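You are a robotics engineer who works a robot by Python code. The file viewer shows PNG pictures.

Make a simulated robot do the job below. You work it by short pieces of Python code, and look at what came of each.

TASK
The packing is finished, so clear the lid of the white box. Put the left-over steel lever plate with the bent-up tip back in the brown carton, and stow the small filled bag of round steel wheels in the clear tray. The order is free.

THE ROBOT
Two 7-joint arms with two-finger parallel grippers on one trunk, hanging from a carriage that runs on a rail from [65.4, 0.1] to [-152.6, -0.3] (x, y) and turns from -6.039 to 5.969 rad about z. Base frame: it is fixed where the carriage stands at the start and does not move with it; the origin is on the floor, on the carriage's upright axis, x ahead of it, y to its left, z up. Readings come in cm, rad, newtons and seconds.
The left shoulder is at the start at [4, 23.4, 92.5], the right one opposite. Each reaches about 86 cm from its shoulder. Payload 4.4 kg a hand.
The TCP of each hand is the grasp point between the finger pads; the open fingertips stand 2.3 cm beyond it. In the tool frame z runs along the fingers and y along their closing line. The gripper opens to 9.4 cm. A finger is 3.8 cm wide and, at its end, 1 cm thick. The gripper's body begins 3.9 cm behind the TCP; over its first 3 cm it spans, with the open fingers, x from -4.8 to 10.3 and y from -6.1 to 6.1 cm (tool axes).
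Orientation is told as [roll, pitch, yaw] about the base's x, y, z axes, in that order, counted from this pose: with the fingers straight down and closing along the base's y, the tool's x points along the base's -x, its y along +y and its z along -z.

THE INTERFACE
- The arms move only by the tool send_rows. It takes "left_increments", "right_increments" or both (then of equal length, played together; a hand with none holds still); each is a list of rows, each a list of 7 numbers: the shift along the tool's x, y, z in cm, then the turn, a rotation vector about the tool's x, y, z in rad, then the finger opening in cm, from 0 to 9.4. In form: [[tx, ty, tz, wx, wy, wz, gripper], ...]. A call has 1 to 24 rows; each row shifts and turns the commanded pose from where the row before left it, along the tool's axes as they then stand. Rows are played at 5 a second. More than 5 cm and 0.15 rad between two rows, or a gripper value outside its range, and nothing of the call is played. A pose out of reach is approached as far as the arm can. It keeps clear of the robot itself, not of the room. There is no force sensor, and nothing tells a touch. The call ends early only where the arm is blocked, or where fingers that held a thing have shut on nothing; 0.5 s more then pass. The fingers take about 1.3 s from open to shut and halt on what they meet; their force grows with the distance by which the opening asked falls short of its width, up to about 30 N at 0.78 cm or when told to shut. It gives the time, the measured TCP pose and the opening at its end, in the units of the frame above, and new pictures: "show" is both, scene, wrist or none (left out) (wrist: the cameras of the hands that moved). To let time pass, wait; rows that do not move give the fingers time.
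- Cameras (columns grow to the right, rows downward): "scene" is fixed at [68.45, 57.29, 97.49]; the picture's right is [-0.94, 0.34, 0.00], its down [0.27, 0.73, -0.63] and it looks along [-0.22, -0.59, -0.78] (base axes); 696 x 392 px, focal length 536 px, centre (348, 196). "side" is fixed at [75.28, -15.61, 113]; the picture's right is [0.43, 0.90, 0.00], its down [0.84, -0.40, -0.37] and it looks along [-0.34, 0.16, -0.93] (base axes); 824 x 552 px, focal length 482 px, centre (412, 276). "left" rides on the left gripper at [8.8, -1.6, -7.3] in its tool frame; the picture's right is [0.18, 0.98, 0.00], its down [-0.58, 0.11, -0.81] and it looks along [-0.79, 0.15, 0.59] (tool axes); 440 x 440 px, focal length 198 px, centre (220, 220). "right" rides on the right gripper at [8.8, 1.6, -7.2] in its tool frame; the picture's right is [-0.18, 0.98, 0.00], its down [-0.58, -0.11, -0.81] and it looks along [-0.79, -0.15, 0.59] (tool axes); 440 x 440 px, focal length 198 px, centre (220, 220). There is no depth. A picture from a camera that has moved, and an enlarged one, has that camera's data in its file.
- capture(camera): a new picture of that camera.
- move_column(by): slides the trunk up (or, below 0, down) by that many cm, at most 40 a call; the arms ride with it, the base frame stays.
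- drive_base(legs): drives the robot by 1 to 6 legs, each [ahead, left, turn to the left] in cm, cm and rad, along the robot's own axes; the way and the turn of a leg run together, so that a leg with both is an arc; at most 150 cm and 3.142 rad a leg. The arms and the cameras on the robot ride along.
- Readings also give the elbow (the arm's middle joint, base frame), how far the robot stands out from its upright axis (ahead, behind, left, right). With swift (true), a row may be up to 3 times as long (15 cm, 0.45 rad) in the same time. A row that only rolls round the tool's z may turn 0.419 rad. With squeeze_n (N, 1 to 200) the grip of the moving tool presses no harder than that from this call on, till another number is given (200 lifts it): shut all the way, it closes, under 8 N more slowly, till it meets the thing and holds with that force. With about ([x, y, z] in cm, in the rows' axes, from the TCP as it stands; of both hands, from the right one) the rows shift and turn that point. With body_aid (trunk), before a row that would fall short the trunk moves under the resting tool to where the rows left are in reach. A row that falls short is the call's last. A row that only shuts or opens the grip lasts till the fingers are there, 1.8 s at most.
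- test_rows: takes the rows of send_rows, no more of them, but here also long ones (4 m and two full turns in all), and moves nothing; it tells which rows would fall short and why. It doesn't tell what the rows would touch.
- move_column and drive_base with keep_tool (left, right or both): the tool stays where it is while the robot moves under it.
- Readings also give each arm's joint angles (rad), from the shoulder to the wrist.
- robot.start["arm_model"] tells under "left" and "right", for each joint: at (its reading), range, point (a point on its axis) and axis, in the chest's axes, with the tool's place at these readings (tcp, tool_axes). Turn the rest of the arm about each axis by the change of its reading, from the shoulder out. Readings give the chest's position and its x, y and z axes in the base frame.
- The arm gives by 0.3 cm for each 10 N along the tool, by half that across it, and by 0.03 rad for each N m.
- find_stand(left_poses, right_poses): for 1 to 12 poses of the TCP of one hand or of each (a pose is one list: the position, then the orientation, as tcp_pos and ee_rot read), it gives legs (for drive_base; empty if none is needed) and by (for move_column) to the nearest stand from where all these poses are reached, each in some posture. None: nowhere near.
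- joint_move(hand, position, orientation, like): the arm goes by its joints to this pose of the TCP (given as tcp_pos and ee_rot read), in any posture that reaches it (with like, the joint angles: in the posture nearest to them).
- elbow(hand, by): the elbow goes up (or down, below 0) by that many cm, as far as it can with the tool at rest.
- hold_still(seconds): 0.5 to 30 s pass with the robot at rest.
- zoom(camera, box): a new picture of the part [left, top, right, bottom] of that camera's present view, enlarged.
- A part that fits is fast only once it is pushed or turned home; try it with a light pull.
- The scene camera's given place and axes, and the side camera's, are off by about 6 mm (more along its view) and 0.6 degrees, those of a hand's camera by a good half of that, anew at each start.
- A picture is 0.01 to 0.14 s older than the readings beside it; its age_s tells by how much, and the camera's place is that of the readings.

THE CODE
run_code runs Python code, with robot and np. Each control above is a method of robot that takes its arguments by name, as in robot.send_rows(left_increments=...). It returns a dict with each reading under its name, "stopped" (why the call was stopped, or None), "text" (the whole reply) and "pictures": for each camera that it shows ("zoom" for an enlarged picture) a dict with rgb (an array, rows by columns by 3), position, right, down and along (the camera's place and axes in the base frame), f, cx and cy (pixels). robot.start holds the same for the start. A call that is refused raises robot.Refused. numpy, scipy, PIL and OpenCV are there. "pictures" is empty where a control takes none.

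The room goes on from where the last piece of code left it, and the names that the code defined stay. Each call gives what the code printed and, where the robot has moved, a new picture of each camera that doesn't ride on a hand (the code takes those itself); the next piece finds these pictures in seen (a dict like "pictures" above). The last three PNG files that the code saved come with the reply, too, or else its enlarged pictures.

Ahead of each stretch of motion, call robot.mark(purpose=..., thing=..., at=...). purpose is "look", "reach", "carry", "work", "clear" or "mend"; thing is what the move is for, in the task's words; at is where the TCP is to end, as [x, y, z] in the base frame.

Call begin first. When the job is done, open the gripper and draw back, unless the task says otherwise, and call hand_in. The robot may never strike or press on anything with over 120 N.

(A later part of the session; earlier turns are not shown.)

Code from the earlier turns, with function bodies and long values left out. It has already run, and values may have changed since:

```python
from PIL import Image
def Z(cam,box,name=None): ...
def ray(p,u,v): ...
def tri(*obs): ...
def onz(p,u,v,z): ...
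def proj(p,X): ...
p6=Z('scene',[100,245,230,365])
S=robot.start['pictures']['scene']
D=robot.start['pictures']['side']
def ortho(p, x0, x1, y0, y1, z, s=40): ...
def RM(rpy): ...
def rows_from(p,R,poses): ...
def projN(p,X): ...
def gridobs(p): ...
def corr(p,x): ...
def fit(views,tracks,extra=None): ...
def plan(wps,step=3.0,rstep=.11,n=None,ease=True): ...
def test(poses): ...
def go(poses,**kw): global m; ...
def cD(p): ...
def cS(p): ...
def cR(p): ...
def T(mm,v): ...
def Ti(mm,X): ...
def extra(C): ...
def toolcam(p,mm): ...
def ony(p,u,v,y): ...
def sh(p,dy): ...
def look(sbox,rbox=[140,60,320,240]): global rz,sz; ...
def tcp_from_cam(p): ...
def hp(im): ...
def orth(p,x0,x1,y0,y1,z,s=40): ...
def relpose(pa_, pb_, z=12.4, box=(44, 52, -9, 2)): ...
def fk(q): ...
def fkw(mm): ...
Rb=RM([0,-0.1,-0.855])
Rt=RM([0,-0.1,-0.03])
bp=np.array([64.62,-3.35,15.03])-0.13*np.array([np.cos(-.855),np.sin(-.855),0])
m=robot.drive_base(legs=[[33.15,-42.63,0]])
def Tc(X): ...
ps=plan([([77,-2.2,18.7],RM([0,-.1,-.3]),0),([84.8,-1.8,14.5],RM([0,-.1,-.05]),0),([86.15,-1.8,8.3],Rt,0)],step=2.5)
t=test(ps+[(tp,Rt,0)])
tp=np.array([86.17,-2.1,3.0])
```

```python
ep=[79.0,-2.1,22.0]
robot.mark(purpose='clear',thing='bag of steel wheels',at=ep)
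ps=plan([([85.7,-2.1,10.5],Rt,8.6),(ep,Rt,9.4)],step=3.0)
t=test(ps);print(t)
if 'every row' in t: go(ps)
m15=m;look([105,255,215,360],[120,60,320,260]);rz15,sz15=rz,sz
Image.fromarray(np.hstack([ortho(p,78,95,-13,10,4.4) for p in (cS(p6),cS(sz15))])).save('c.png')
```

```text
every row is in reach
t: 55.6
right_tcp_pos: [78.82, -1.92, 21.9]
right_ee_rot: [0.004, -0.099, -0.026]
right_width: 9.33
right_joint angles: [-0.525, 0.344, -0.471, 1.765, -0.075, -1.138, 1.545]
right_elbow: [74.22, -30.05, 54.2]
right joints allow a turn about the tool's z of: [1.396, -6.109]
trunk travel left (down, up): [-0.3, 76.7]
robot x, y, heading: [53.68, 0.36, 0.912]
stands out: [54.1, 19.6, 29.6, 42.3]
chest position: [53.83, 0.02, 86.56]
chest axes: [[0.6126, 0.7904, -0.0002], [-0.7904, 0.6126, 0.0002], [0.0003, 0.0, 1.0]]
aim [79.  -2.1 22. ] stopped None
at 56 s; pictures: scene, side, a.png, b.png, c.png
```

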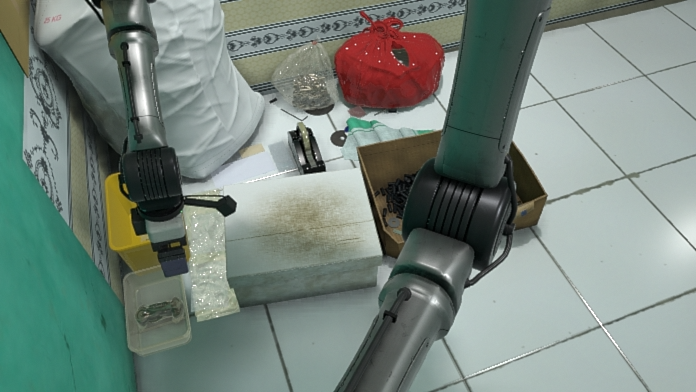

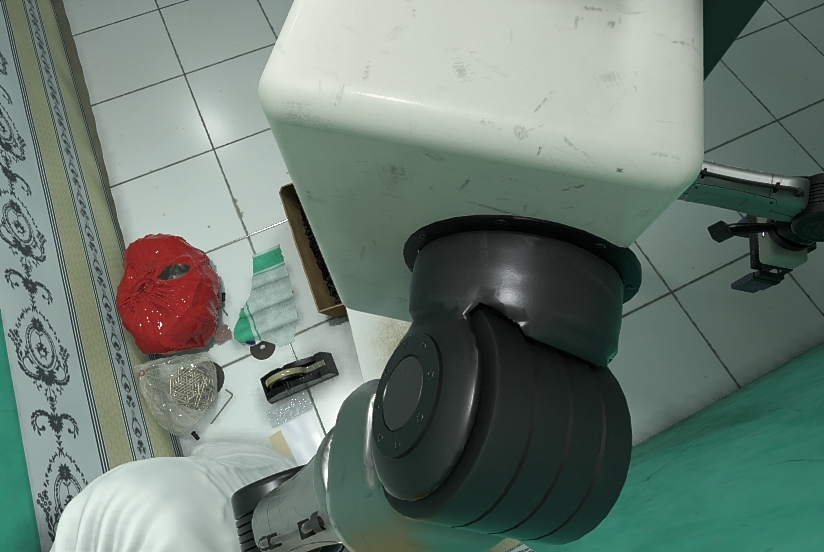

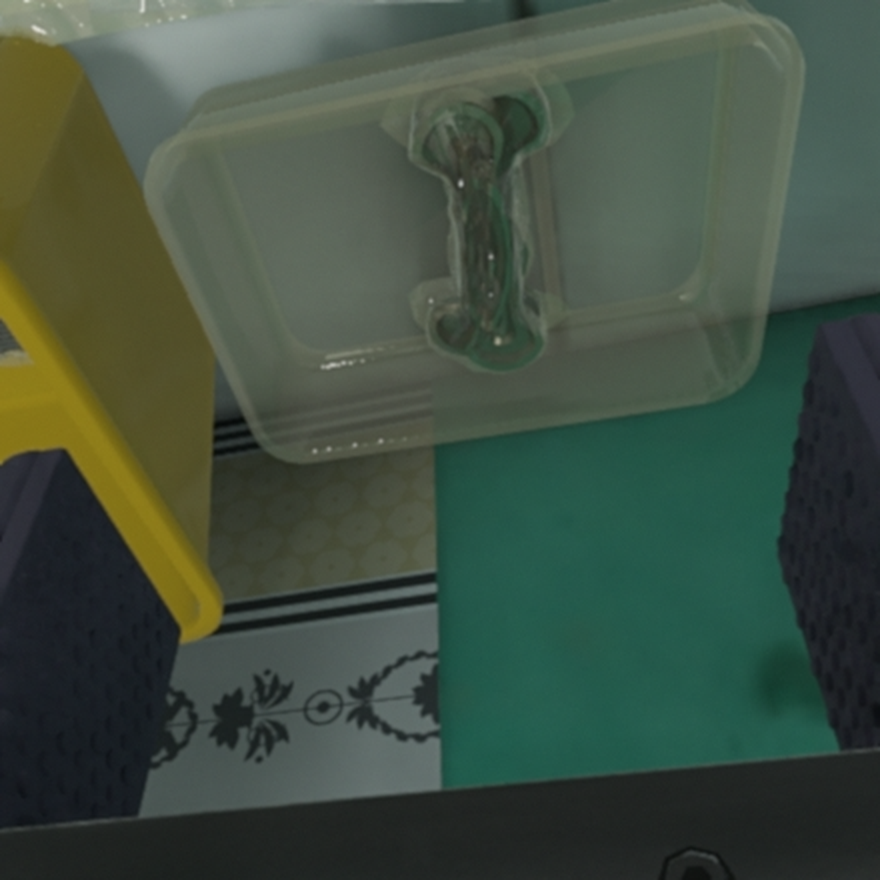

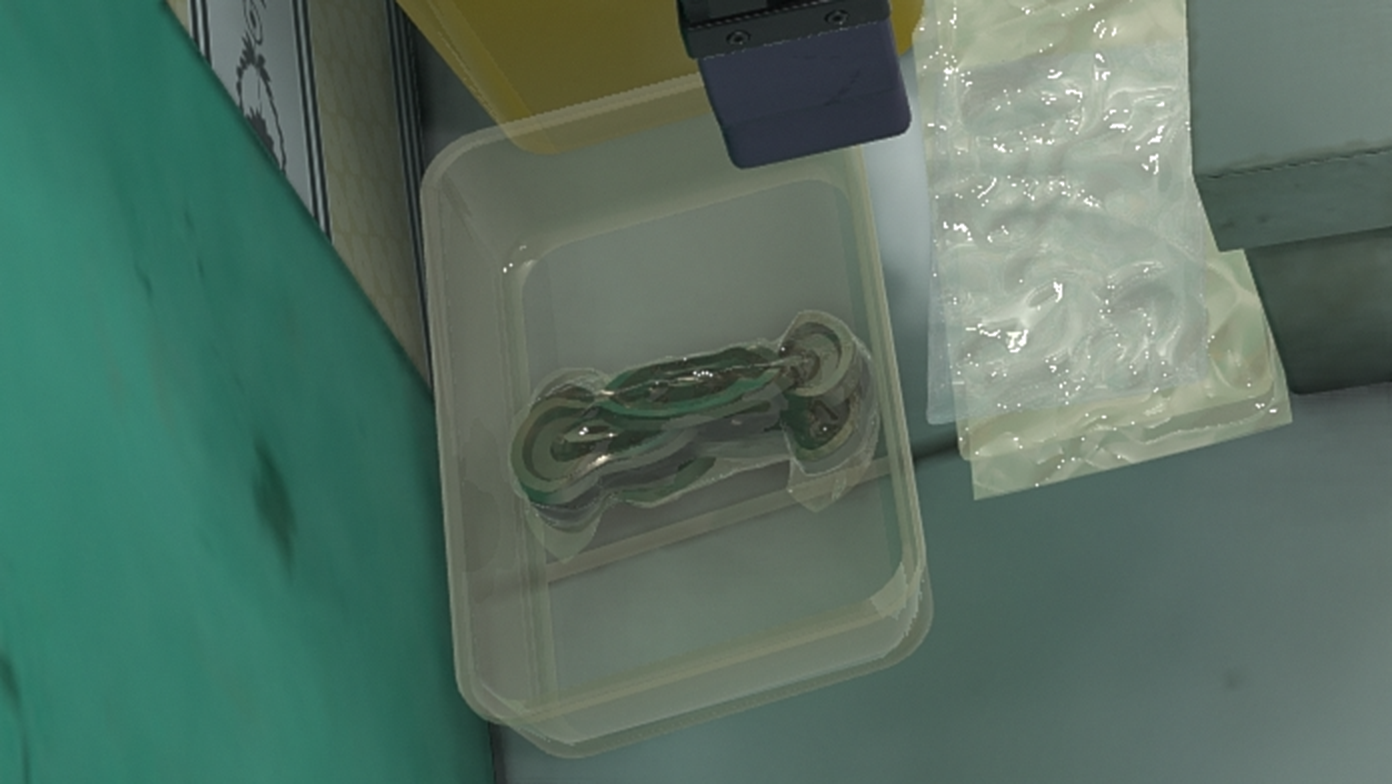

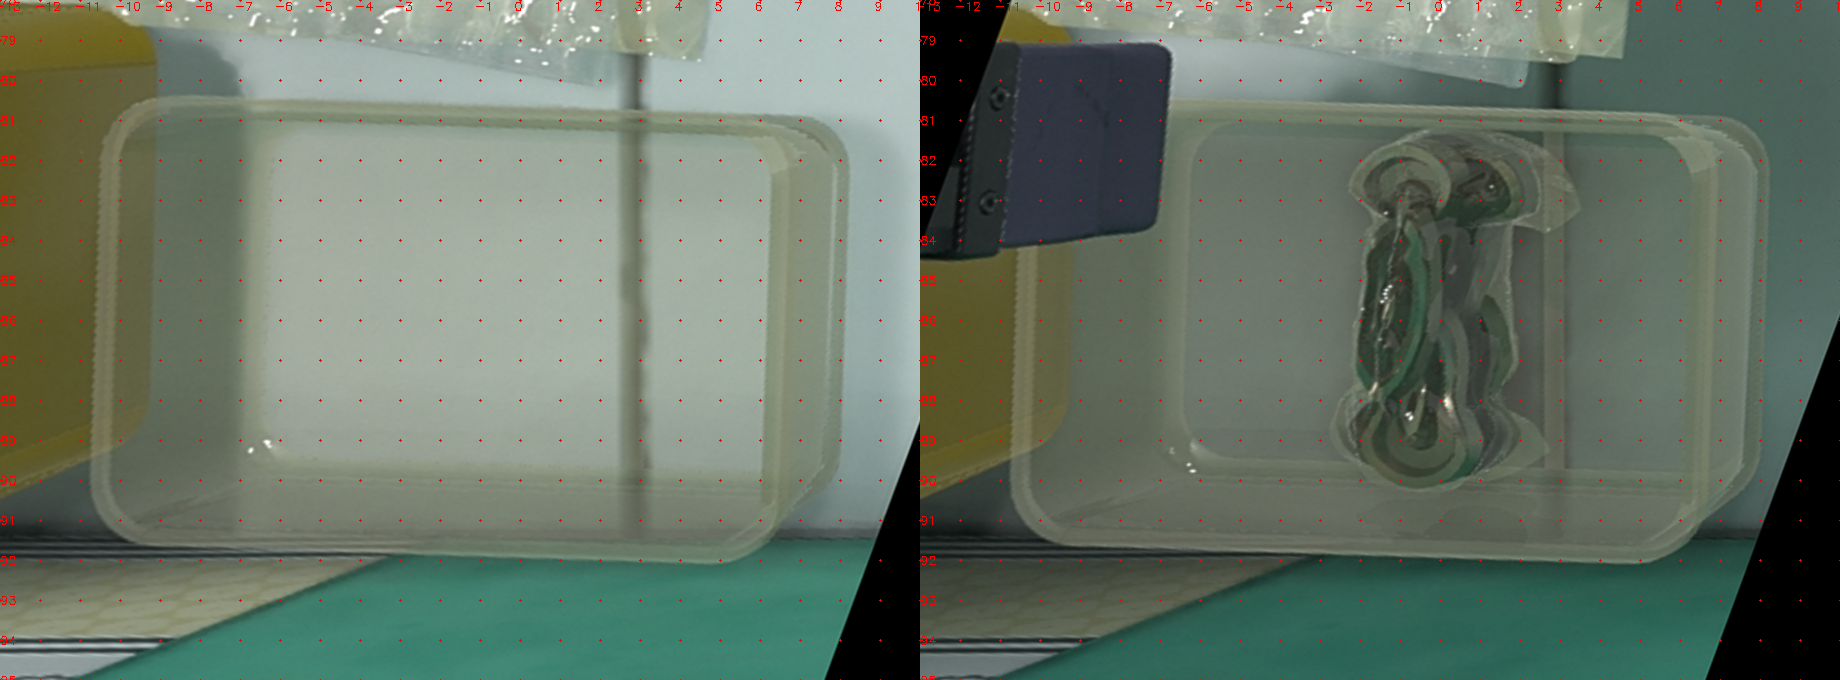

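```python
robot.hold_still(seconds=2)
s16=Z('scene',[105,255,215,360]);Sn=robot.capture(camera='scene')['pictures']['scene'];Dn=robot.capture(camera='side')['pictures']['side']
Image.fromarray(np.hstack([sz15['rgb'],s16['rgb']])).save('a.png')
Image.fromarray(np.hstack([S['rgb'],Sn['rgb']])).save('b.png')
Image.fromarray(((D['rgb'].astype(int)+Dn['rgb'])//2).astype('u1')).save('c.png')
print('bag top',tri((cR(rz15),490/2,270/2),(cS(sz15),690/2,378/2)))
```

```text
bag top (array([85.78, -1.5 ,  4.37]), [0.13, 0.13])
at 58 s; pictures: scene, side, a.png, b.png, c.png
```

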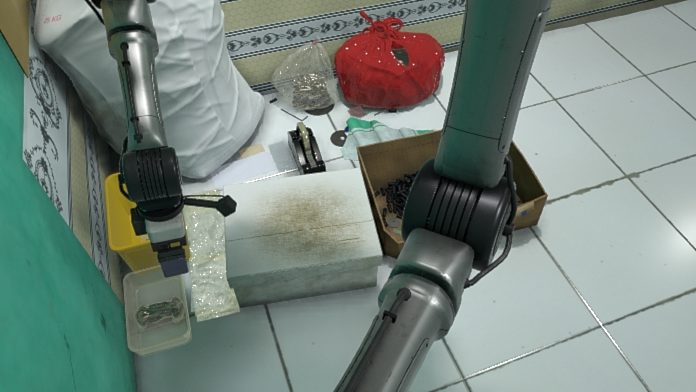

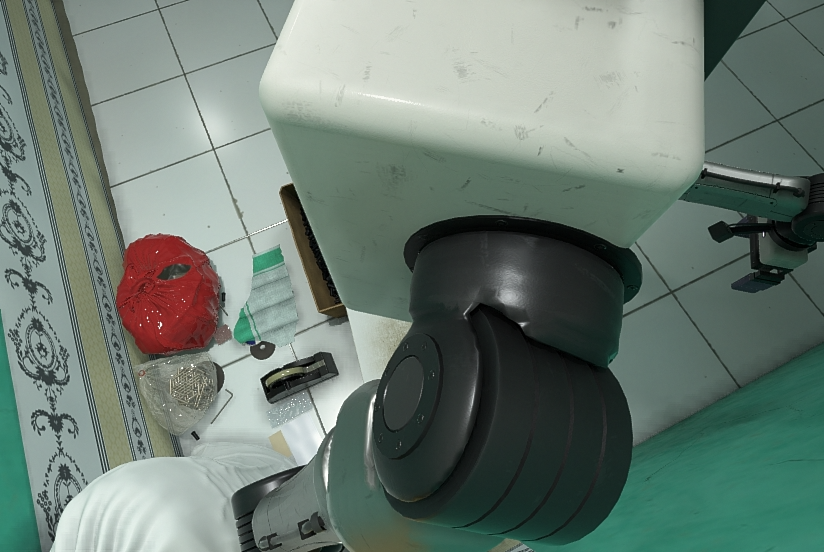

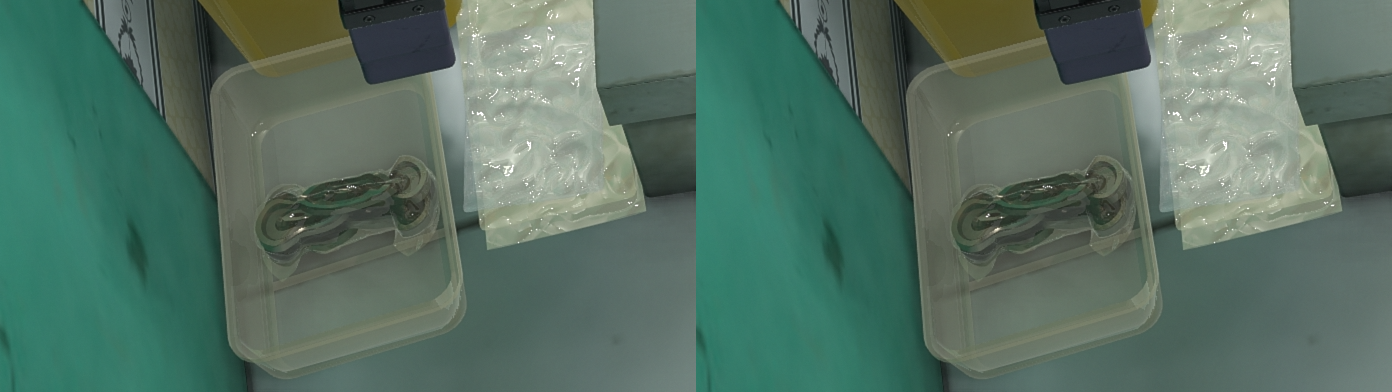

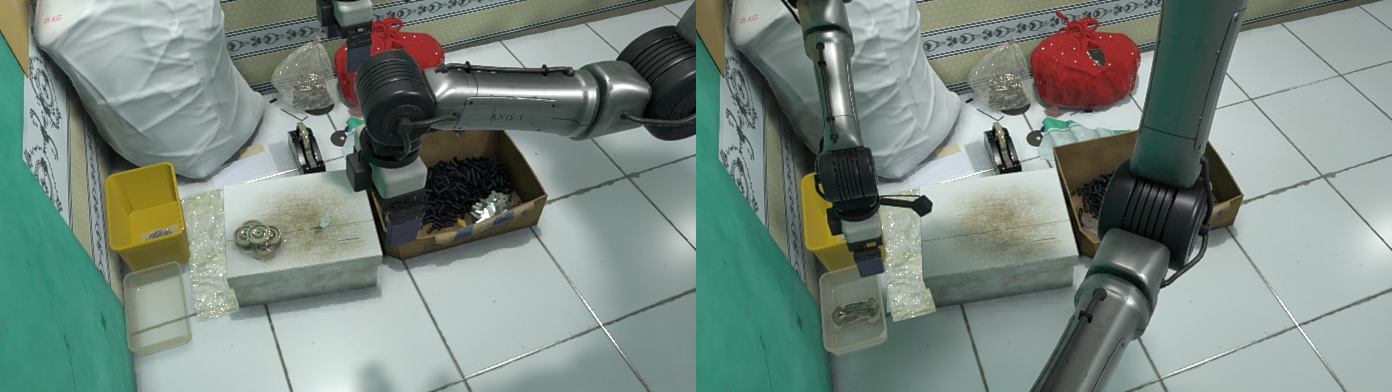

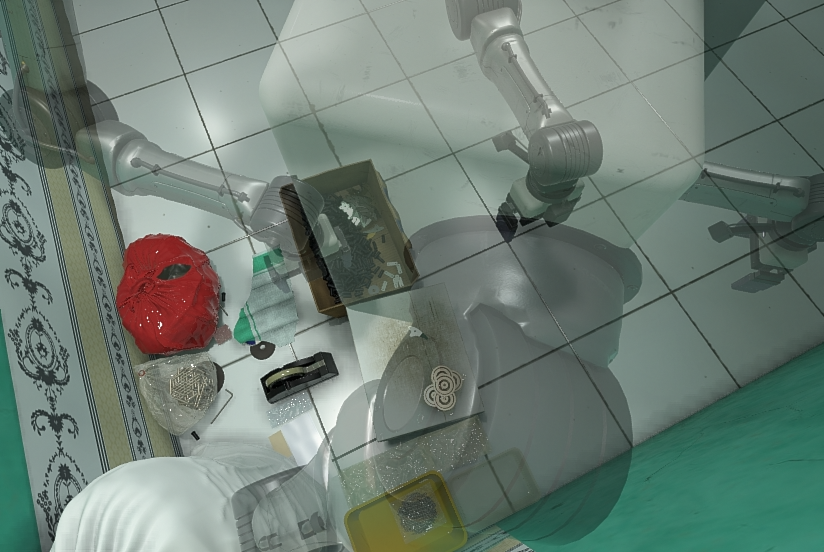

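Request:
hand_in()

```text
Handed in.
```

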